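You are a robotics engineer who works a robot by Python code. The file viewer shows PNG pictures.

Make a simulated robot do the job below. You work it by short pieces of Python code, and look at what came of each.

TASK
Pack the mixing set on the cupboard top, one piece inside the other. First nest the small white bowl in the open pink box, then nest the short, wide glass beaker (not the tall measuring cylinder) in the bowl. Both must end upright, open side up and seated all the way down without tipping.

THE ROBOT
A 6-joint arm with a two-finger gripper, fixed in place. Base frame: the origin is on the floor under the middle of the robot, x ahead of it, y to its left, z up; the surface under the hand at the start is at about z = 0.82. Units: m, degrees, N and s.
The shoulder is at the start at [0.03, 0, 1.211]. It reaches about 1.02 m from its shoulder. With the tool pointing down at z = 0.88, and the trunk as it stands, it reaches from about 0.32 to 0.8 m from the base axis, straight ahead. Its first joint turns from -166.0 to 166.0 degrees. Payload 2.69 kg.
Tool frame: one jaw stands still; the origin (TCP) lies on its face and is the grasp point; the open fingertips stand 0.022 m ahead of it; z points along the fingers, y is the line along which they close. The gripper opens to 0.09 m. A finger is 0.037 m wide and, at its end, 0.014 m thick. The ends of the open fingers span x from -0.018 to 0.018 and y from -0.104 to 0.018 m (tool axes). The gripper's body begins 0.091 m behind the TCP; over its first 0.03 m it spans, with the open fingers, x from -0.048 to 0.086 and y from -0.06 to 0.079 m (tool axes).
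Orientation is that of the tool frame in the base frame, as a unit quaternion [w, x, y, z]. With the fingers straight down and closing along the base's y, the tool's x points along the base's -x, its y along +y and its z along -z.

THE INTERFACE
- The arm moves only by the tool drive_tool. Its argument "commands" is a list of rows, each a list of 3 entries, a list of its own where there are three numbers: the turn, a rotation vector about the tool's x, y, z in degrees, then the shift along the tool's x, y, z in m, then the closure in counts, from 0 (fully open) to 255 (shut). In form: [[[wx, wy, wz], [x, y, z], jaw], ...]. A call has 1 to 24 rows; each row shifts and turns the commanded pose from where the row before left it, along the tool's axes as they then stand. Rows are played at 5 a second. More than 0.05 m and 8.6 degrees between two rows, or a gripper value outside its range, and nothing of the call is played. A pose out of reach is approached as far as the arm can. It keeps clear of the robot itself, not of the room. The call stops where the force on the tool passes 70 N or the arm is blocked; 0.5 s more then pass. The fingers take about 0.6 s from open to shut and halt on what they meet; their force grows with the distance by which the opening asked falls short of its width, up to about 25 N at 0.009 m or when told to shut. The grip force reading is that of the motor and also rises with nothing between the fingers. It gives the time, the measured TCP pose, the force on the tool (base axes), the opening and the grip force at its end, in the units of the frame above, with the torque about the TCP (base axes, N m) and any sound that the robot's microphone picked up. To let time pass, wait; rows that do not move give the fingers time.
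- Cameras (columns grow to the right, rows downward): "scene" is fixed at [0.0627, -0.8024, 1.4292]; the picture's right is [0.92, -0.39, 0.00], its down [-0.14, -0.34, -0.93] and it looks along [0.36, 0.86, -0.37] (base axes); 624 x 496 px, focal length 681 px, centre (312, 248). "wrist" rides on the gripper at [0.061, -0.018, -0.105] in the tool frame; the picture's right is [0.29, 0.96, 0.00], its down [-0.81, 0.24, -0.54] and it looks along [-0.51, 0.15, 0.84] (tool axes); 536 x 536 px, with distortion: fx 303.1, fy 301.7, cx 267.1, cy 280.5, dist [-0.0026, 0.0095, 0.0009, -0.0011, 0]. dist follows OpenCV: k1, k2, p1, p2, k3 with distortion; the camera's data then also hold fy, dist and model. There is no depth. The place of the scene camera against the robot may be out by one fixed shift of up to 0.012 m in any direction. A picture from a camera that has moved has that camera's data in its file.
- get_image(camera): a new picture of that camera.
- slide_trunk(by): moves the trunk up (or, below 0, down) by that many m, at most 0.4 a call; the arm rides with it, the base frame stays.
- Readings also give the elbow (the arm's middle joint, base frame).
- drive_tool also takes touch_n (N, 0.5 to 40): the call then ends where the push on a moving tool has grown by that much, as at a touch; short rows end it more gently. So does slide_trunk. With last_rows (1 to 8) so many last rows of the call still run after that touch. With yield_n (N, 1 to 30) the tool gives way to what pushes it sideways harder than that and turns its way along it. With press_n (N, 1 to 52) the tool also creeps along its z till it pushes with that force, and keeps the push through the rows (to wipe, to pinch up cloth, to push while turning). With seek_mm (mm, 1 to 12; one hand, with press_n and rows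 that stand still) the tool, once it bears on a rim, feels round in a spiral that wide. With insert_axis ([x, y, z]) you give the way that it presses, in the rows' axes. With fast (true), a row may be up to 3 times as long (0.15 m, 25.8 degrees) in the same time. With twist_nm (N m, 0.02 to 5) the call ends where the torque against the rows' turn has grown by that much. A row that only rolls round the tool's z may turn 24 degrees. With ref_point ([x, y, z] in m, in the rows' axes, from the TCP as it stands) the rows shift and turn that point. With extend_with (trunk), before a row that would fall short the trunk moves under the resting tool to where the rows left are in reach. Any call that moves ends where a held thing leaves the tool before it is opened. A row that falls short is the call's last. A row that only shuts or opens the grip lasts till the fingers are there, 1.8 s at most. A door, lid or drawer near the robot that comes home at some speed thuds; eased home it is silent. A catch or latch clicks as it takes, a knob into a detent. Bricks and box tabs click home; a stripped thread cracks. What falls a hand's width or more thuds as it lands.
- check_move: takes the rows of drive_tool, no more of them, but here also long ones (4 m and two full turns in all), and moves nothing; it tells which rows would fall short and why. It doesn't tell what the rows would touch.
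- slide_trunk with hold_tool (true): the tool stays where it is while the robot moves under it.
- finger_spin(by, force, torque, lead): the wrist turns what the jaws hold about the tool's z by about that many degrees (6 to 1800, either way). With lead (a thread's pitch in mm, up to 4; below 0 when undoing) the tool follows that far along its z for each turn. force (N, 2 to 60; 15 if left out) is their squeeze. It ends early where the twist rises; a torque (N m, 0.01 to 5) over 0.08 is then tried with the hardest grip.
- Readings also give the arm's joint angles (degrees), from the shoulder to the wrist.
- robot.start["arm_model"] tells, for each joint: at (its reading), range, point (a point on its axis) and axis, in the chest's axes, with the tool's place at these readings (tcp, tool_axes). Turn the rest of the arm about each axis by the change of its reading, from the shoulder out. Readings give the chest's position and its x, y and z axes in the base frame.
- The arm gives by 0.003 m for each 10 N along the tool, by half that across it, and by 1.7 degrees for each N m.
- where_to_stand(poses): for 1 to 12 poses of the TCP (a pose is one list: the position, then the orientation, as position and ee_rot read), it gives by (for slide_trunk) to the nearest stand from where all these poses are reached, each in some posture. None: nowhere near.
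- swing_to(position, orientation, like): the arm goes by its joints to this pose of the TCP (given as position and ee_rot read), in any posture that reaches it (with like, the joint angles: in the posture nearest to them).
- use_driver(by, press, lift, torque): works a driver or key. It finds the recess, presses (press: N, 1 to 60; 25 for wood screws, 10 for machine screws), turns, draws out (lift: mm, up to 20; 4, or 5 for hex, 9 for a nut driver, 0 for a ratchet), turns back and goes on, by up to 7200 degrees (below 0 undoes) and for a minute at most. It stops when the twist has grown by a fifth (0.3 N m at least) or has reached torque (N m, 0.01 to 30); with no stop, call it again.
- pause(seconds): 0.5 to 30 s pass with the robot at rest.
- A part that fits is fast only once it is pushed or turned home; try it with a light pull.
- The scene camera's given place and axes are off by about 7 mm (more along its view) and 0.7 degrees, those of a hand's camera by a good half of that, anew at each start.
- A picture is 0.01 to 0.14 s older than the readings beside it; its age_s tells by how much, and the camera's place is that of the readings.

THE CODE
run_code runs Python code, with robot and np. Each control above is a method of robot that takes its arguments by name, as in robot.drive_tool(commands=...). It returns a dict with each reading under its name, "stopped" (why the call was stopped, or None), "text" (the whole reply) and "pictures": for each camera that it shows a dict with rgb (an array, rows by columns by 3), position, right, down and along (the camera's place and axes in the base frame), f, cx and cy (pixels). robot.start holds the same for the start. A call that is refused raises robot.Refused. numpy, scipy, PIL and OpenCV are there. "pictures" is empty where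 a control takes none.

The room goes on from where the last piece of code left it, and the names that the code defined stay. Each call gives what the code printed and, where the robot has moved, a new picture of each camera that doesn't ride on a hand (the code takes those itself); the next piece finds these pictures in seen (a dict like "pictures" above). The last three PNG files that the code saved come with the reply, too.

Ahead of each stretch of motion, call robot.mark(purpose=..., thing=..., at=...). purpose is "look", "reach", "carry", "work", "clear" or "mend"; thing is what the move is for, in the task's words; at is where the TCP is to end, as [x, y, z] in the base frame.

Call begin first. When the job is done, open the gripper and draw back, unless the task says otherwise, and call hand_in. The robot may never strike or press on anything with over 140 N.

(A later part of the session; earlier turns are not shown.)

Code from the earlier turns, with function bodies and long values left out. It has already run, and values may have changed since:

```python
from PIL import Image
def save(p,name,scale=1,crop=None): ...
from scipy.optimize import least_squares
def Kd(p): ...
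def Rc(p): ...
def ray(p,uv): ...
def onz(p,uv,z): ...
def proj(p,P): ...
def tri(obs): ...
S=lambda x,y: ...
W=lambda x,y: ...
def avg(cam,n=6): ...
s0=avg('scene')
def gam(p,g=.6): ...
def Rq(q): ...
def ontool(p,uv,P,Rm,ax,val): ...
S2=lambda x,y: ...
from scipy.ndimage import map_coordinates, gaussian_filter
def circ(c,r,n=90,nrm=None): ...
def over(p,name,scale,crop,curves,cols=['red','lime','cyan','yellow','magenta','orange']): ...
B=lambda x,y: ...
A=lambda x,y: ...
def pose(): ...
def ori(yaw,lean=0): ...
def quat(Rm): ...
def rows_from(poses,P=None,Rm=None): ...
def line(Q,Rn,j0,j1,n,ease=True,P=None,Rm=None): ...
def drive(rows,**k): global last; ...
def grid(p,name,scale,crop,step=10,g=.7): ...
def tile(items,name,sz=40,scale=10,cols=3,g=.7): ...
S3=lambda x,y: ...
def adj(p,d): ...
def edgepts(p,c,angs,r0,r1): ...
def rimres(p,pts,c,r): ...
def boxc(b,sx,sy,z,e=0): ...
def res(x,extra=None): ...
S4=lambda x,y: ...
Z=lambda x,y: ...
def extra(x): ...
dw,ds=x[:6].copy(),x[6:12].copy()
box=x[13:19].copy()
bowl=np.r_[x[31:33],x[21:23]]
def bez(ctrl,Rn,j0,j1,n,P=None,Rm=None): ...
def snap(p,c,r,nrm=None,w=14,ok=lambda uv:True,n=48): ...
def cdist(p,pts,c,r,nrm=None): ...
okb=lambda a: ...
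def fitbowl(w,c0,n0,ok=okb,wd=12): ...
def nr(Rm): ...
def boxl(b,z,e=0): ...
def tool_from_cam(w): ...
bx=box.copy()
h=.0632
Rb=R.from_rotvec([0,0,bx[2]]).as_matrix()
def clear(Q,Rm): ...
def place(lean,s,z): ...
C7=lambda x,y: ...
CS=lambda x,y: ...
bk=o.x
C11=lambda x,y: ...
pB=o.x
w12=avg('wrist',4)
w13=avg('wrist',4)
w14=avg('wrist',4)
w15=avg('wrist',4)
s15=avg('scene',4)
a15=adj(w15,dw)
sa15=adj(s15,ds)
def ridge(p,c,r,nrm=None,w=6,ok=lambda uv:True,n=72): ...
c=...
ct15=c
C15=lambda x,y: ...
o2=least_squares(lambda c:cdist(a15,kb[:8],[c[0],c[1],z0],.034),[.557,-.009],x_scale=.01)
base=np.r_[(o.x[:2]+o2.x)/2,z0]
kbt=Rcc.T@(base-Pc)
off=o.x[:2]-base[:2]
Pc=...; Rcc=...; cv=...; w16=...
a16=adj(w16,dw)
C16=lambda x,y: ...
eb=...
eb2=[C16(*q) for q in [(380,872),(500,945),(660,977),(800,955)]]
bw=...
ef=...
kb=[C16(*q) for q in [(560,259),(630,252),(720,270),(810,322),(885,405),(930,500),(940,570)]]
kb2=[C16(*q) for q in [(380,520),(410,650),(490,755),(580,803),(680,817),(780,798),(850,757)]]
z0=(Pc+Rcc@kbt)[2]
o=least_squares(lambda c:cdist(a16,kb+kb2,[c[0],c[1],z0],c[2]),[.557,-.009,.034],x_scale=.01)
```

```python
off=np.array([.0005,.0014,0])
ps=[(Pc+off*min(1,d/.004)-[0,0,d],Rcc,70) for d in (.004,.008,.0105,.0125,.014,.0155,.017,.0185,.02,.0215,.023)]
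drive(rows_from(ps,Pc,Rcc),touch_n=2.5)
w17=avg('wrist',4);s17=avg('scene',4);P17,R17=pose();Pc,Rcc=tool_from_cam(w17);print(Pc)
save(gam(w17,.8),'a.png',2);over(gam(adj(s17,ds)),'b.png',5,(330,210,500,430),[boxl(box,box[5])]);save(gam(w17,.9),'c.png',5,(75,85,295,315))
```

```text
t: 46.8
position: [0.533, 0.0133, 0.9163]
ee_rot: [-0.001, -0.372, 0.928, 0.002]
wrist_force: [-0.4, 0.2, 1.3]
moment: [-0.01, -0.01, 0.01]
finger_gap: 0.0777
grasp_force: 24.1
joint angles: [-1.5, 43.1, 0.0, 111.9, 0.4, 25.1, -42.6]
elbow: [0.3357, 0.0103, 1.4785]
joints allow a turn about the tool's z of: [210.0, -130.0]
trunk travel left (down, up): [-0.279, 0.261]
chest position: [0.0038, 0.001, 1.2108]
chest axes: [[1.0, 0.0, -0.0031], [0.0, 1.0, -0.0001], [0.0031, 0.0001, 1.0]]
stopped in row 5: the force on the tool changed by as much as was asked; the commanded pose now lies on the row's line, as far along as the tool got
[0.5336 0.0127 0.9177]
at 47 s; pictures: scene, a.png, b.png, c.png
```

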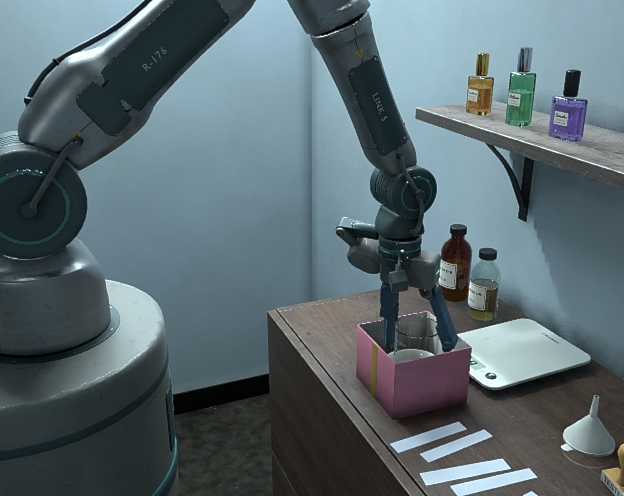

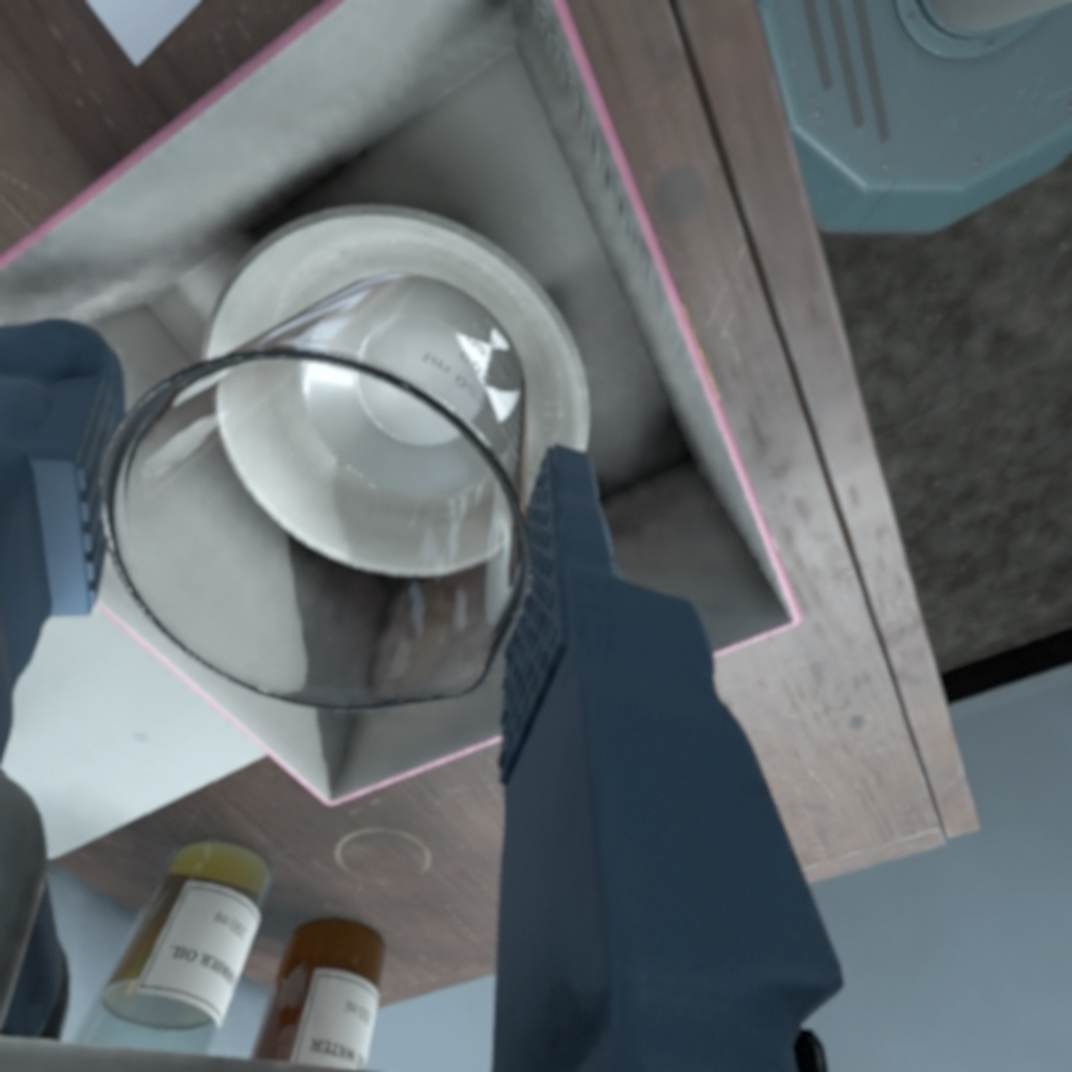

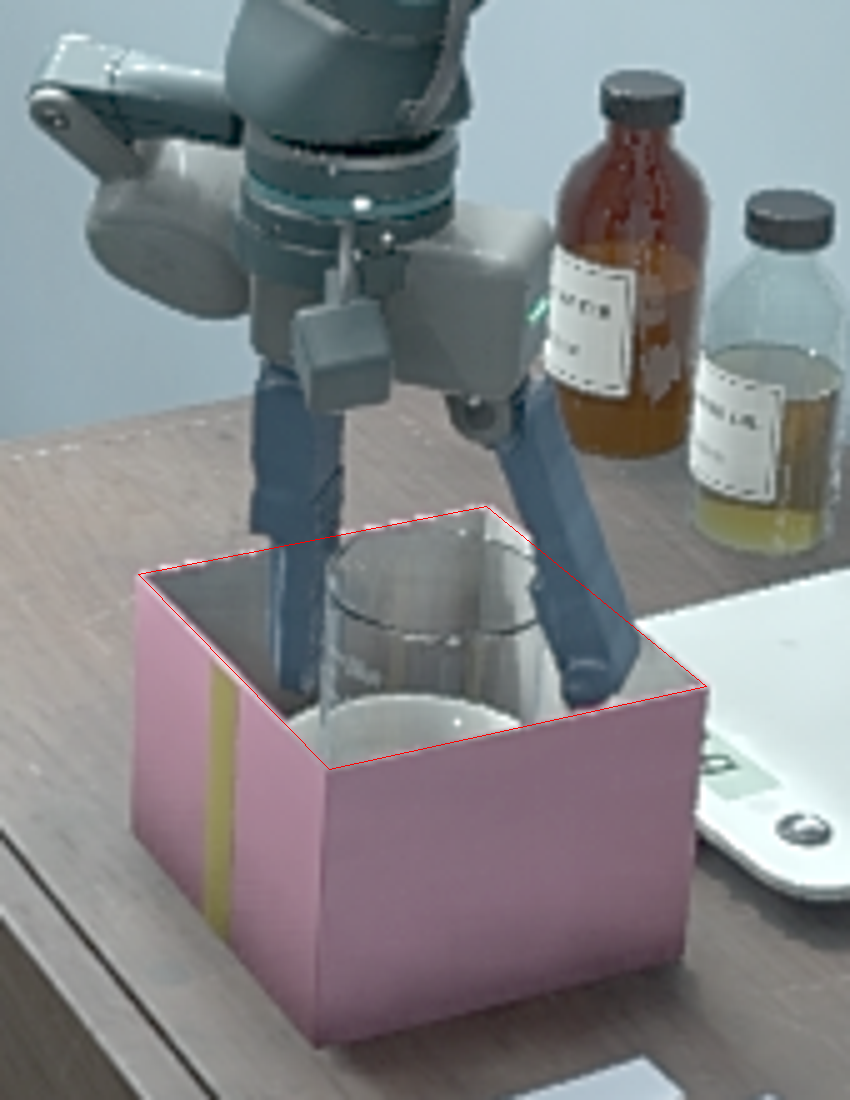

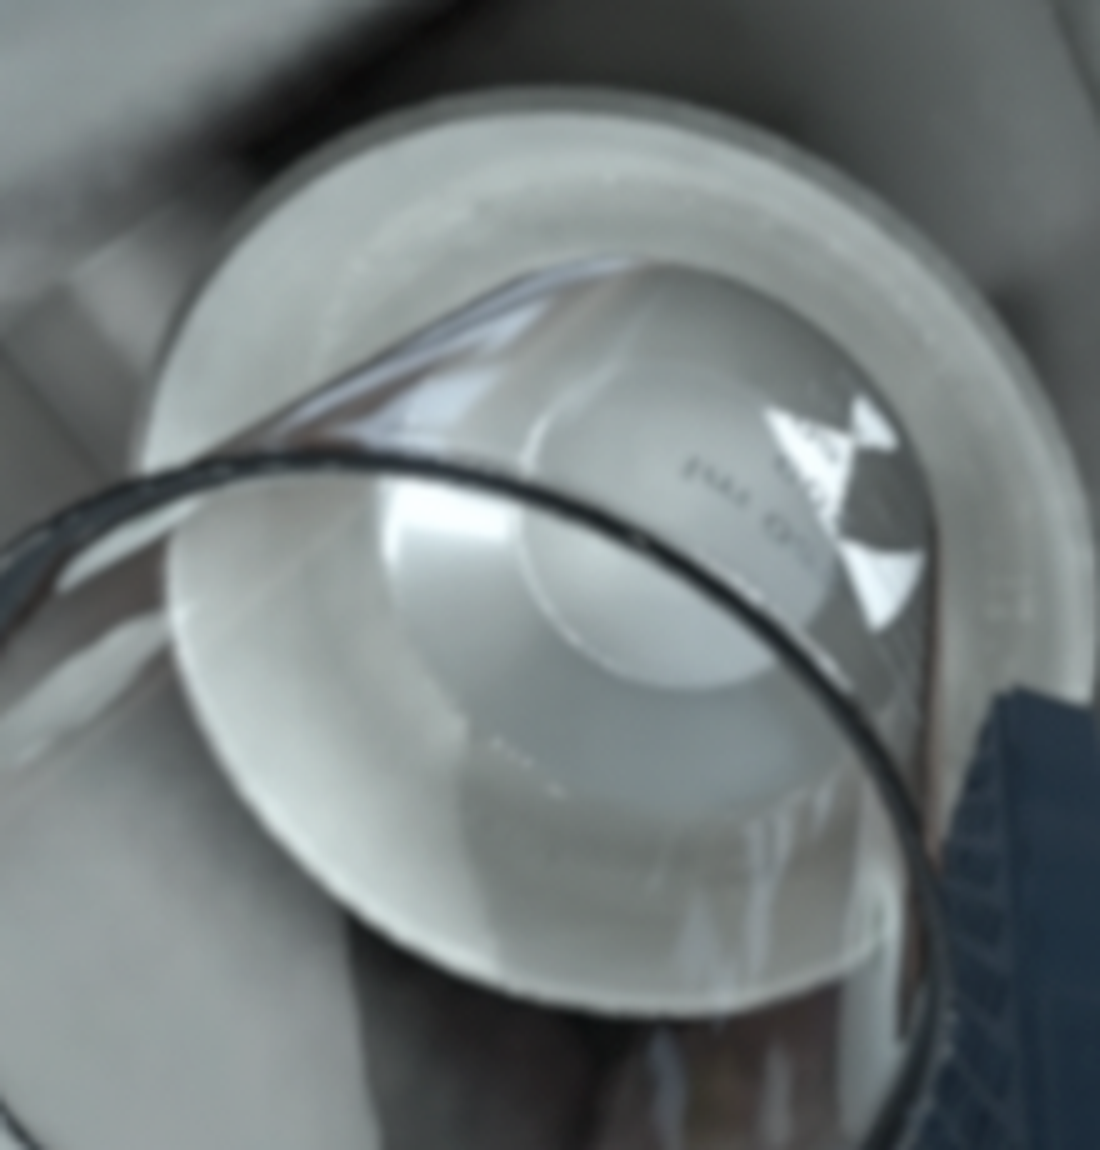

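```python
a17=adj(w17,dw)
eb=[C16(*q) for q in [(560,86),(400,113),(260,197),(175,320),(140,450),(720,113),(880,208),(1000,335),(1075,490),(1097,650),(168,600),(230,780),(345,908),(500,992),(660,1019),(800,997)]]
o=least_squares(lambda c:cdist(a17,eb,c,bowl[3]),pB[:3],x_scale=.01);print('bowl',o.x,o.fun.round(1));bw=o.x
ef=[C16(*q) for q in [(517,510),(540,600),(610,671),(690,690),(780,660),(835,580),(536,435),(600,375)]]
o=least_squares(lambda c:cdist(a17,ef,[c[0],c[1],bw[2]-.036],c[2]),[.557,-.01,.02],x_scale=.01);print('floor',o.x,o.fun.round(1))
print('base',Pc+Rcc@kbt)
for xy in [(590,680),(590,707),(613,683)]: print(ontool(adj(s17,ds),(330+xy[0]/5-.5,210+xy[1]/5-.5),P17,R17,0,.0195))
```

```text
bowl [ 0.5593 -0.0125  0.8647] [-0.7 -0.8 -1.1 -0.3 -0.  -0.5  1.3  1.3  0.6 -1.2  3.7  0.1 -1.  -1.1
 -0.6  0.2]
floor [ 0.5592 -0.0123  0.0207] [ 0.6  0.1 -0.6 -0.2  0.3  0.1  0.2 -0.5]
base [ 0.5586 -0.013   0.8433]
[ 0.0195 -0.0882 -0.0066]
[ 0.0195 -0.0889  0.0025]
[ 0.0195 -0.0951 -0.0071]
at 47 s; pictures: none, as the robot has not moved
```

```python
rows=[[[0,0,0],[-.0005,0,0],40],[[0,0,0],[0,0,0],22],[[0,0,0],[0,.002,0],22],[[0,0,0],[0,.002,-.003],22],[[0,0,0],[0,.002,-.006],10],[[0,0,0],[0,.002,-.009],0],[[0,0,0],[0,.001,-.012],0],[[0,0,0],[0,0,-.016],0],[[0,0,0],[0,0,-.022],0],[[0,0,0],[0,0,-.024],0],[[0,0,0],[0,0,-.022],0],[[0,0,0],[0,0,-.014],0],[[0,0,0],[0,0,-.006],0]]
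robot.mark(purpose='clear',thing='short, wide glass beaker',at=(P17+R17@np.sum([r[1] for r in rows],0)).tolist())
drive(rows)
w18=avg('wrist',4);s18=avg('scene',6);P18,R18=pose();Pc,Rcc=tool_from_cam(w18)
cv=[circ([.558,-.0115,.9345],.035),circ([.558,-.0115,.865],bowl[3]),boxl(box,box[5])]
over(gam(adj(w18,dw),.9),'a.png',2,None,cv);over(gam(adj(s18,ds)),'b.png',8,(350,295,480,425),cv);save(gam(w18,1),'c.png',6,(140,75,300,250))
```

```text
t: 49.9
position: [0.5287, 0.0196, 1.0521]
ee_rot: [0.0, -0.372, 0.928, 0.006]
wrist_force: [-0.1, 0.1, 1.2]
moment: [-0.03, 0.01, 0.0]
finger_gap: 0.0894
grasp_force: 0.0
joint angles: [-1.9, 27.7, 0.0, 112.0, 0.9, 40.4, -42.5]
elbow: [0.2532, 0.0069, 1.5494]
joints allow a turn about the tool's z of: [210.0, -130.0]
trunk travel left (down, up): [-0.279, 0.261]
chest position: [0.0036, 0.001, 1.2107]
chest axes: [[1.0, 0.0, -0.0029], [0.0, 1.0, -0.0001], [0.0029, 0.0001, 1.0]]
at 50 s; pictures: scene, a.png, b.png, c.png
```

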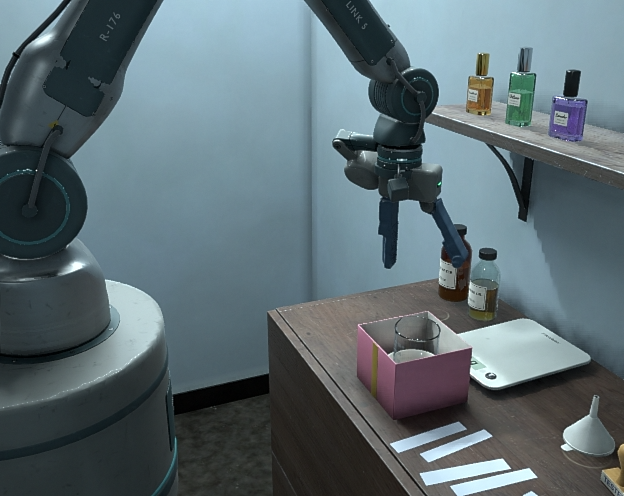

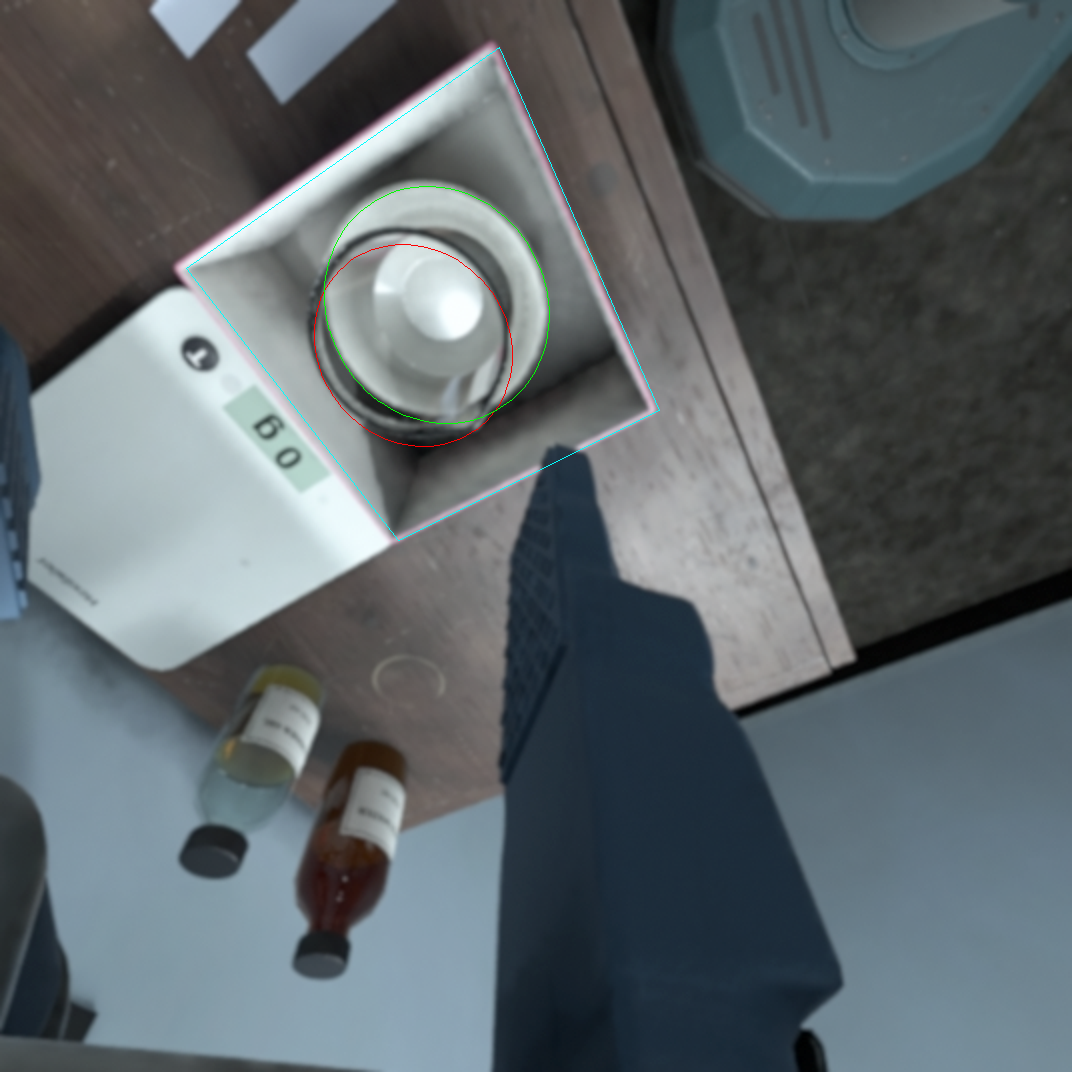

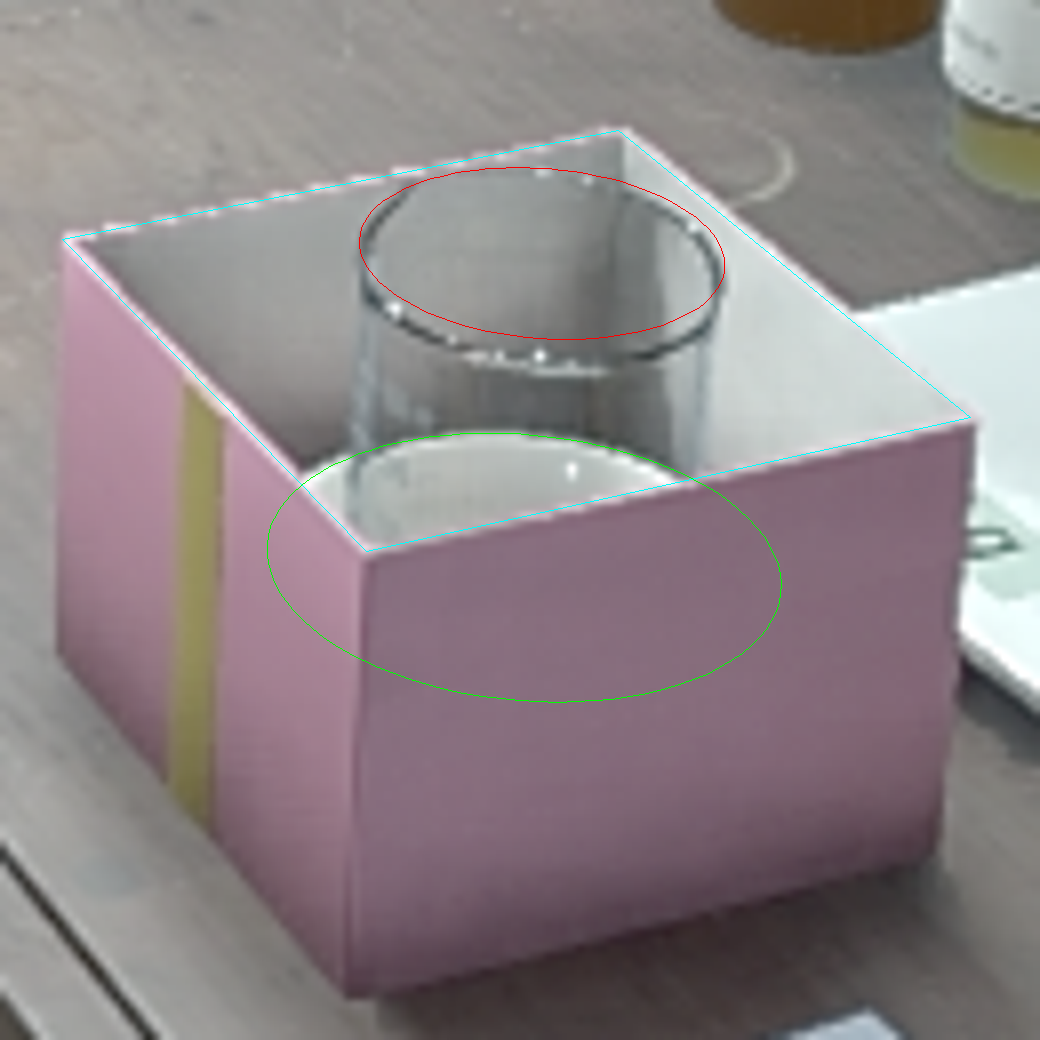

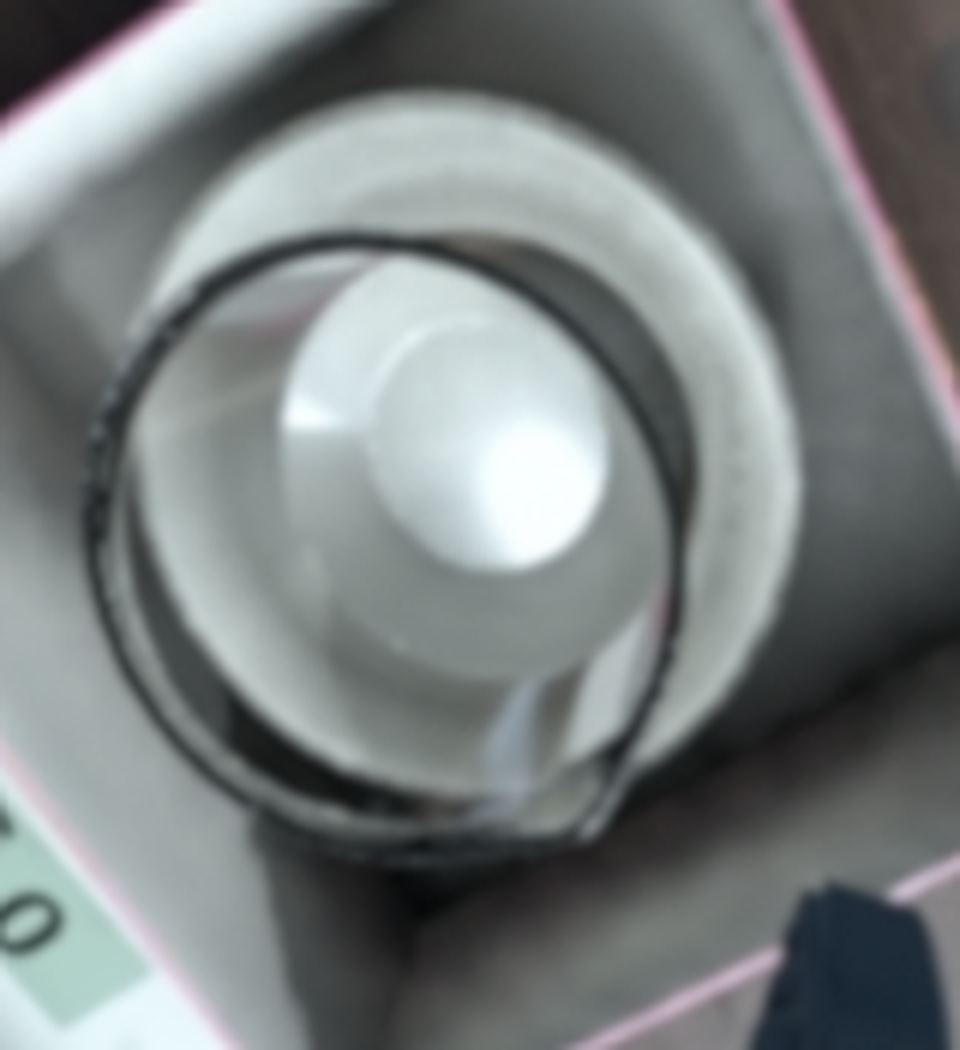

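```python
a18=adj(w18,dw);sa18=adj(s18,ds);C18=lambda x,y:(140+x/6-.5,75+y/6-.5);S18=lambda x,y:(350+x/8-.5,295+y/8-.5)
kr=[C18(*q) for q in [(350,240),(260,261),(180,320),(115,410),(92,510),(110,640),(175,745),(270,820),(380,852),(450,256),(540,306),(620,392),(675,510),(675,620)]]
ksr=[S18(*q) for q in [(362,265),(385,303),(440,340),(640,361),(690,338),(720,290),(708,245),(660,207)]]
eb=[C18(*q) for q in [(440,90),(320,115),(200,205),(570,118),(690,210),(770,340),(802,490),(780,630),(700,740),(400,800),(270,725),(180,605)]]
kb=[C18(*q) for q in [(500,236),(580,266),(650,335),(695,450),(280,440),(295,380),(345,290),(300,560),(400,655),(490,679),(570,662),(640,605)]]
ef=[C18(*q) for q in [(368,430),(395,515),(490,573),(570,545),(610,450),(470,316),(400,352)]]
ob=least_squares(lambda c:cdist(a18,eb,c,bowl[3]),pB[:3],x_scale=.01);print('bowl',ob.x,ob.fun.round(1))
of=least_squares(lambda c:cdist(a18,ef,[c[0],c[1],ob.x[2]-.036],c[2]),[.557,-.01,.02],x_scale=.01);print('floor',of.x)
ok_=least_squares(lambda c:np.r_[cdist(a18,kr,c[:3],.035,c[3:]),cdist(sa18,ksr,c[:3],.035,c[3:])],[.558,-.015,.934,0,0],x_scale=.01);print('rim',ok_.x,np.degrees(ok_.x[3:]),ok_.fun.round(1))
oq=least_squares(lambda c:cdist(a18,kb,[c[0],c[1],ok_.x[2]-.092],c[2]),[.557,-.01,.033],x_scale=.01);print('base',oq.x,oq.fun.round(1))
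d=ok_.x[:2]-oq.x[:2];print('tilt',d,np.degrees(np.linalg.norm(d)/.092))
df=np.abs(s18['rgb'].astype(int)-s0['rgb']).sum(2);Image.fromarray(np.clip(df*2,0,255).astype(np.uint8)).resize((1248,992)).save('a.png')
```

```text
bowl [ 0.5574 -0.0133  0.8659] [-0.6 -0.2 -0.1 -0.6  0.6  1.2  0.6 -0.8 -0.8 -0.4  0.2  1.1]
floor [ 0.5585 -0.0138  0.02  ]
rim [ 0.5576 -0.0153  0.9318  0.027  -0.0166] [ 1.5472 -0.9489] [-0.7 -0.2  1.1  0.5  0.2 -0.6 -0.3 -0.1  0.7 -0.5  0.1  0.6  0.2  1.3
 -0.6  0.1  0.1 -0.1  0.5  1.6  0.5 -0.3]
base [ 0.5589 -0.0119  0.0336] [-0.6 -0.5 -0.2 -0.4  0.2  1.3  0.7 -1.6 -0.8 -0.3  0.5  1.4]
tilt [-0.0013 -0.0034] 2.269527457913942
at 50 s; pictures: a.png
```

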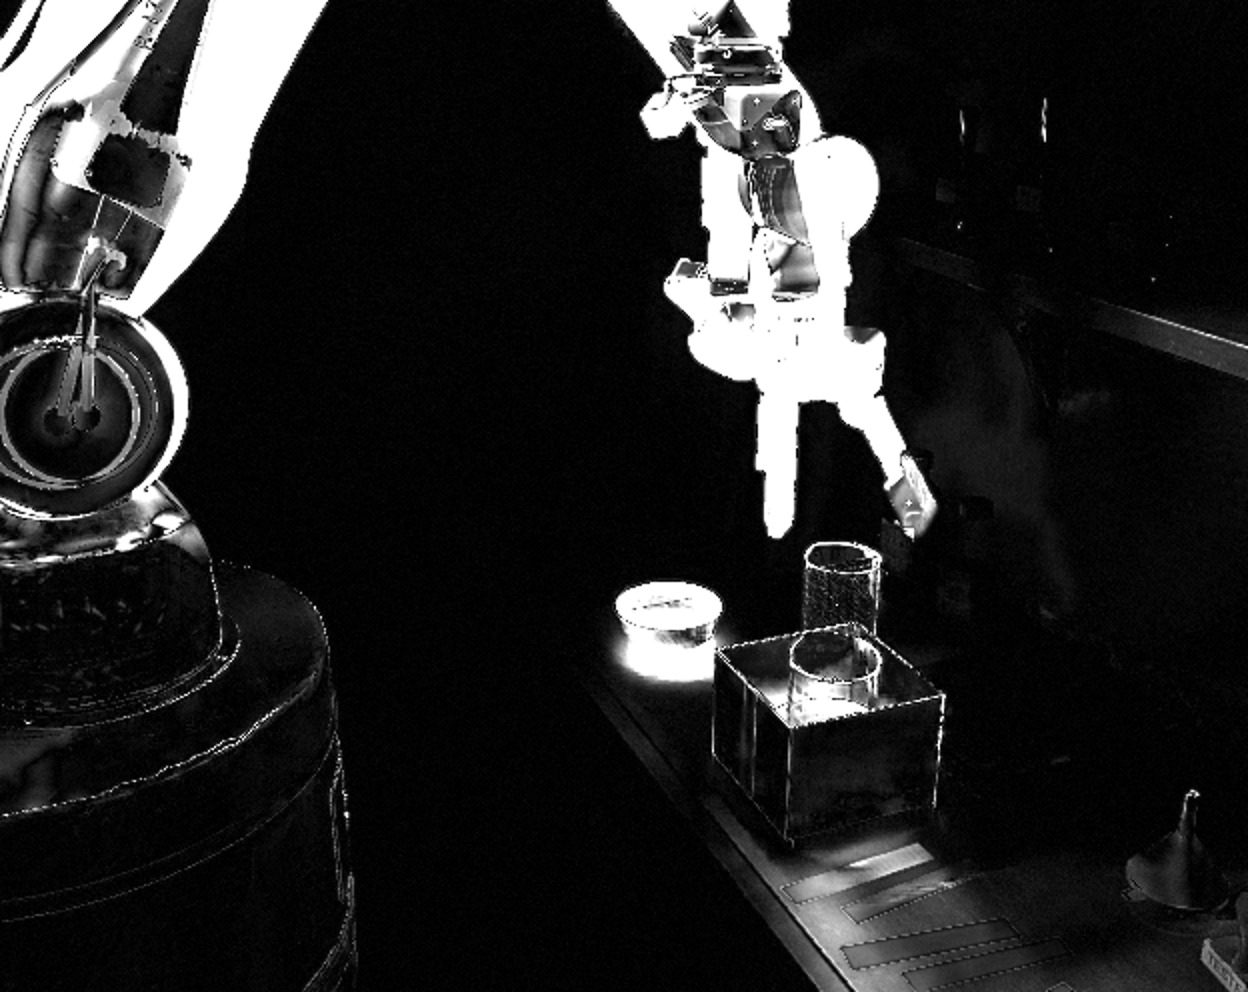

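```python
r=robot.pause(seconds=2);print(r['text'])
s19=avg('scene',6)
d=np.abs(s19['rgb'].astype(int)-s18['rgb'])[305:425,350:480];print(d.mean(),d.max())
save(gam(s19,.8),'a.png',6,(340,285,490,430))
```

```text
t: 51.9
position: [0.5289, 0.0201, 1.052]
ee_rot: [0.0, -0.372, 0.928, 0.006]
wrist_force: [-0.2, 0.9, -0.5]
mean force: [0.14, -0.05, -0.14]
moment: [0.01, -0.01, 0.02]
finger_gap: 0.0894
grasp_force: 0.1
joint angles: [-2.0, 27.7, 0.0, 111.9, 0.9, 40.4, -42.5]
elbow: [0.2525, 0.0105, 1.5513]
trunk travel left (down, up): [-0.279, 0.261]
chest position: [0.0037, 0.001, 1.2107]
chest axes: [[1.0, 0.0, -0.003], [0.0, 1.0, -0.0001], [0.003, 0.0001, 1.0]]
0.38995726495726496 14
at 52 s; pictures: scene, a.png
```

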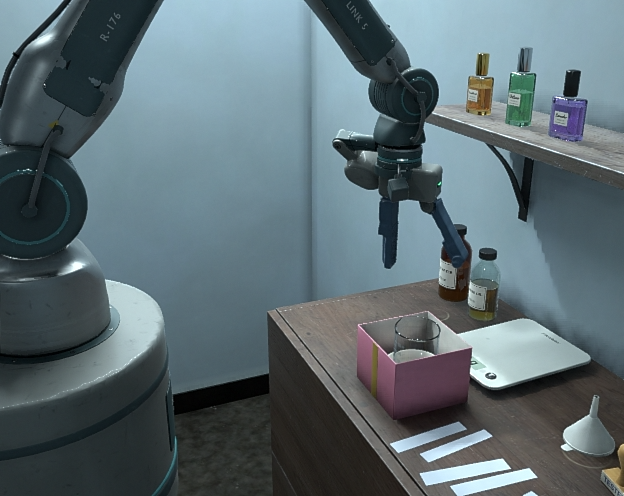

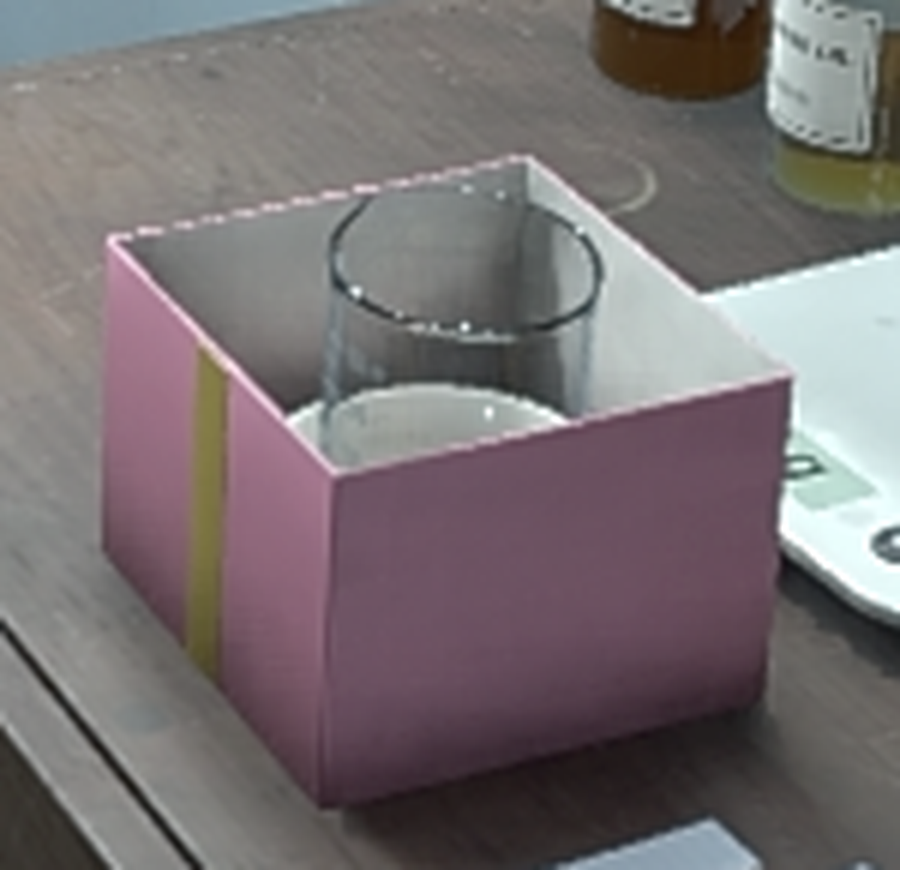

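Request:
hand_in()

```text
Handed in.
```

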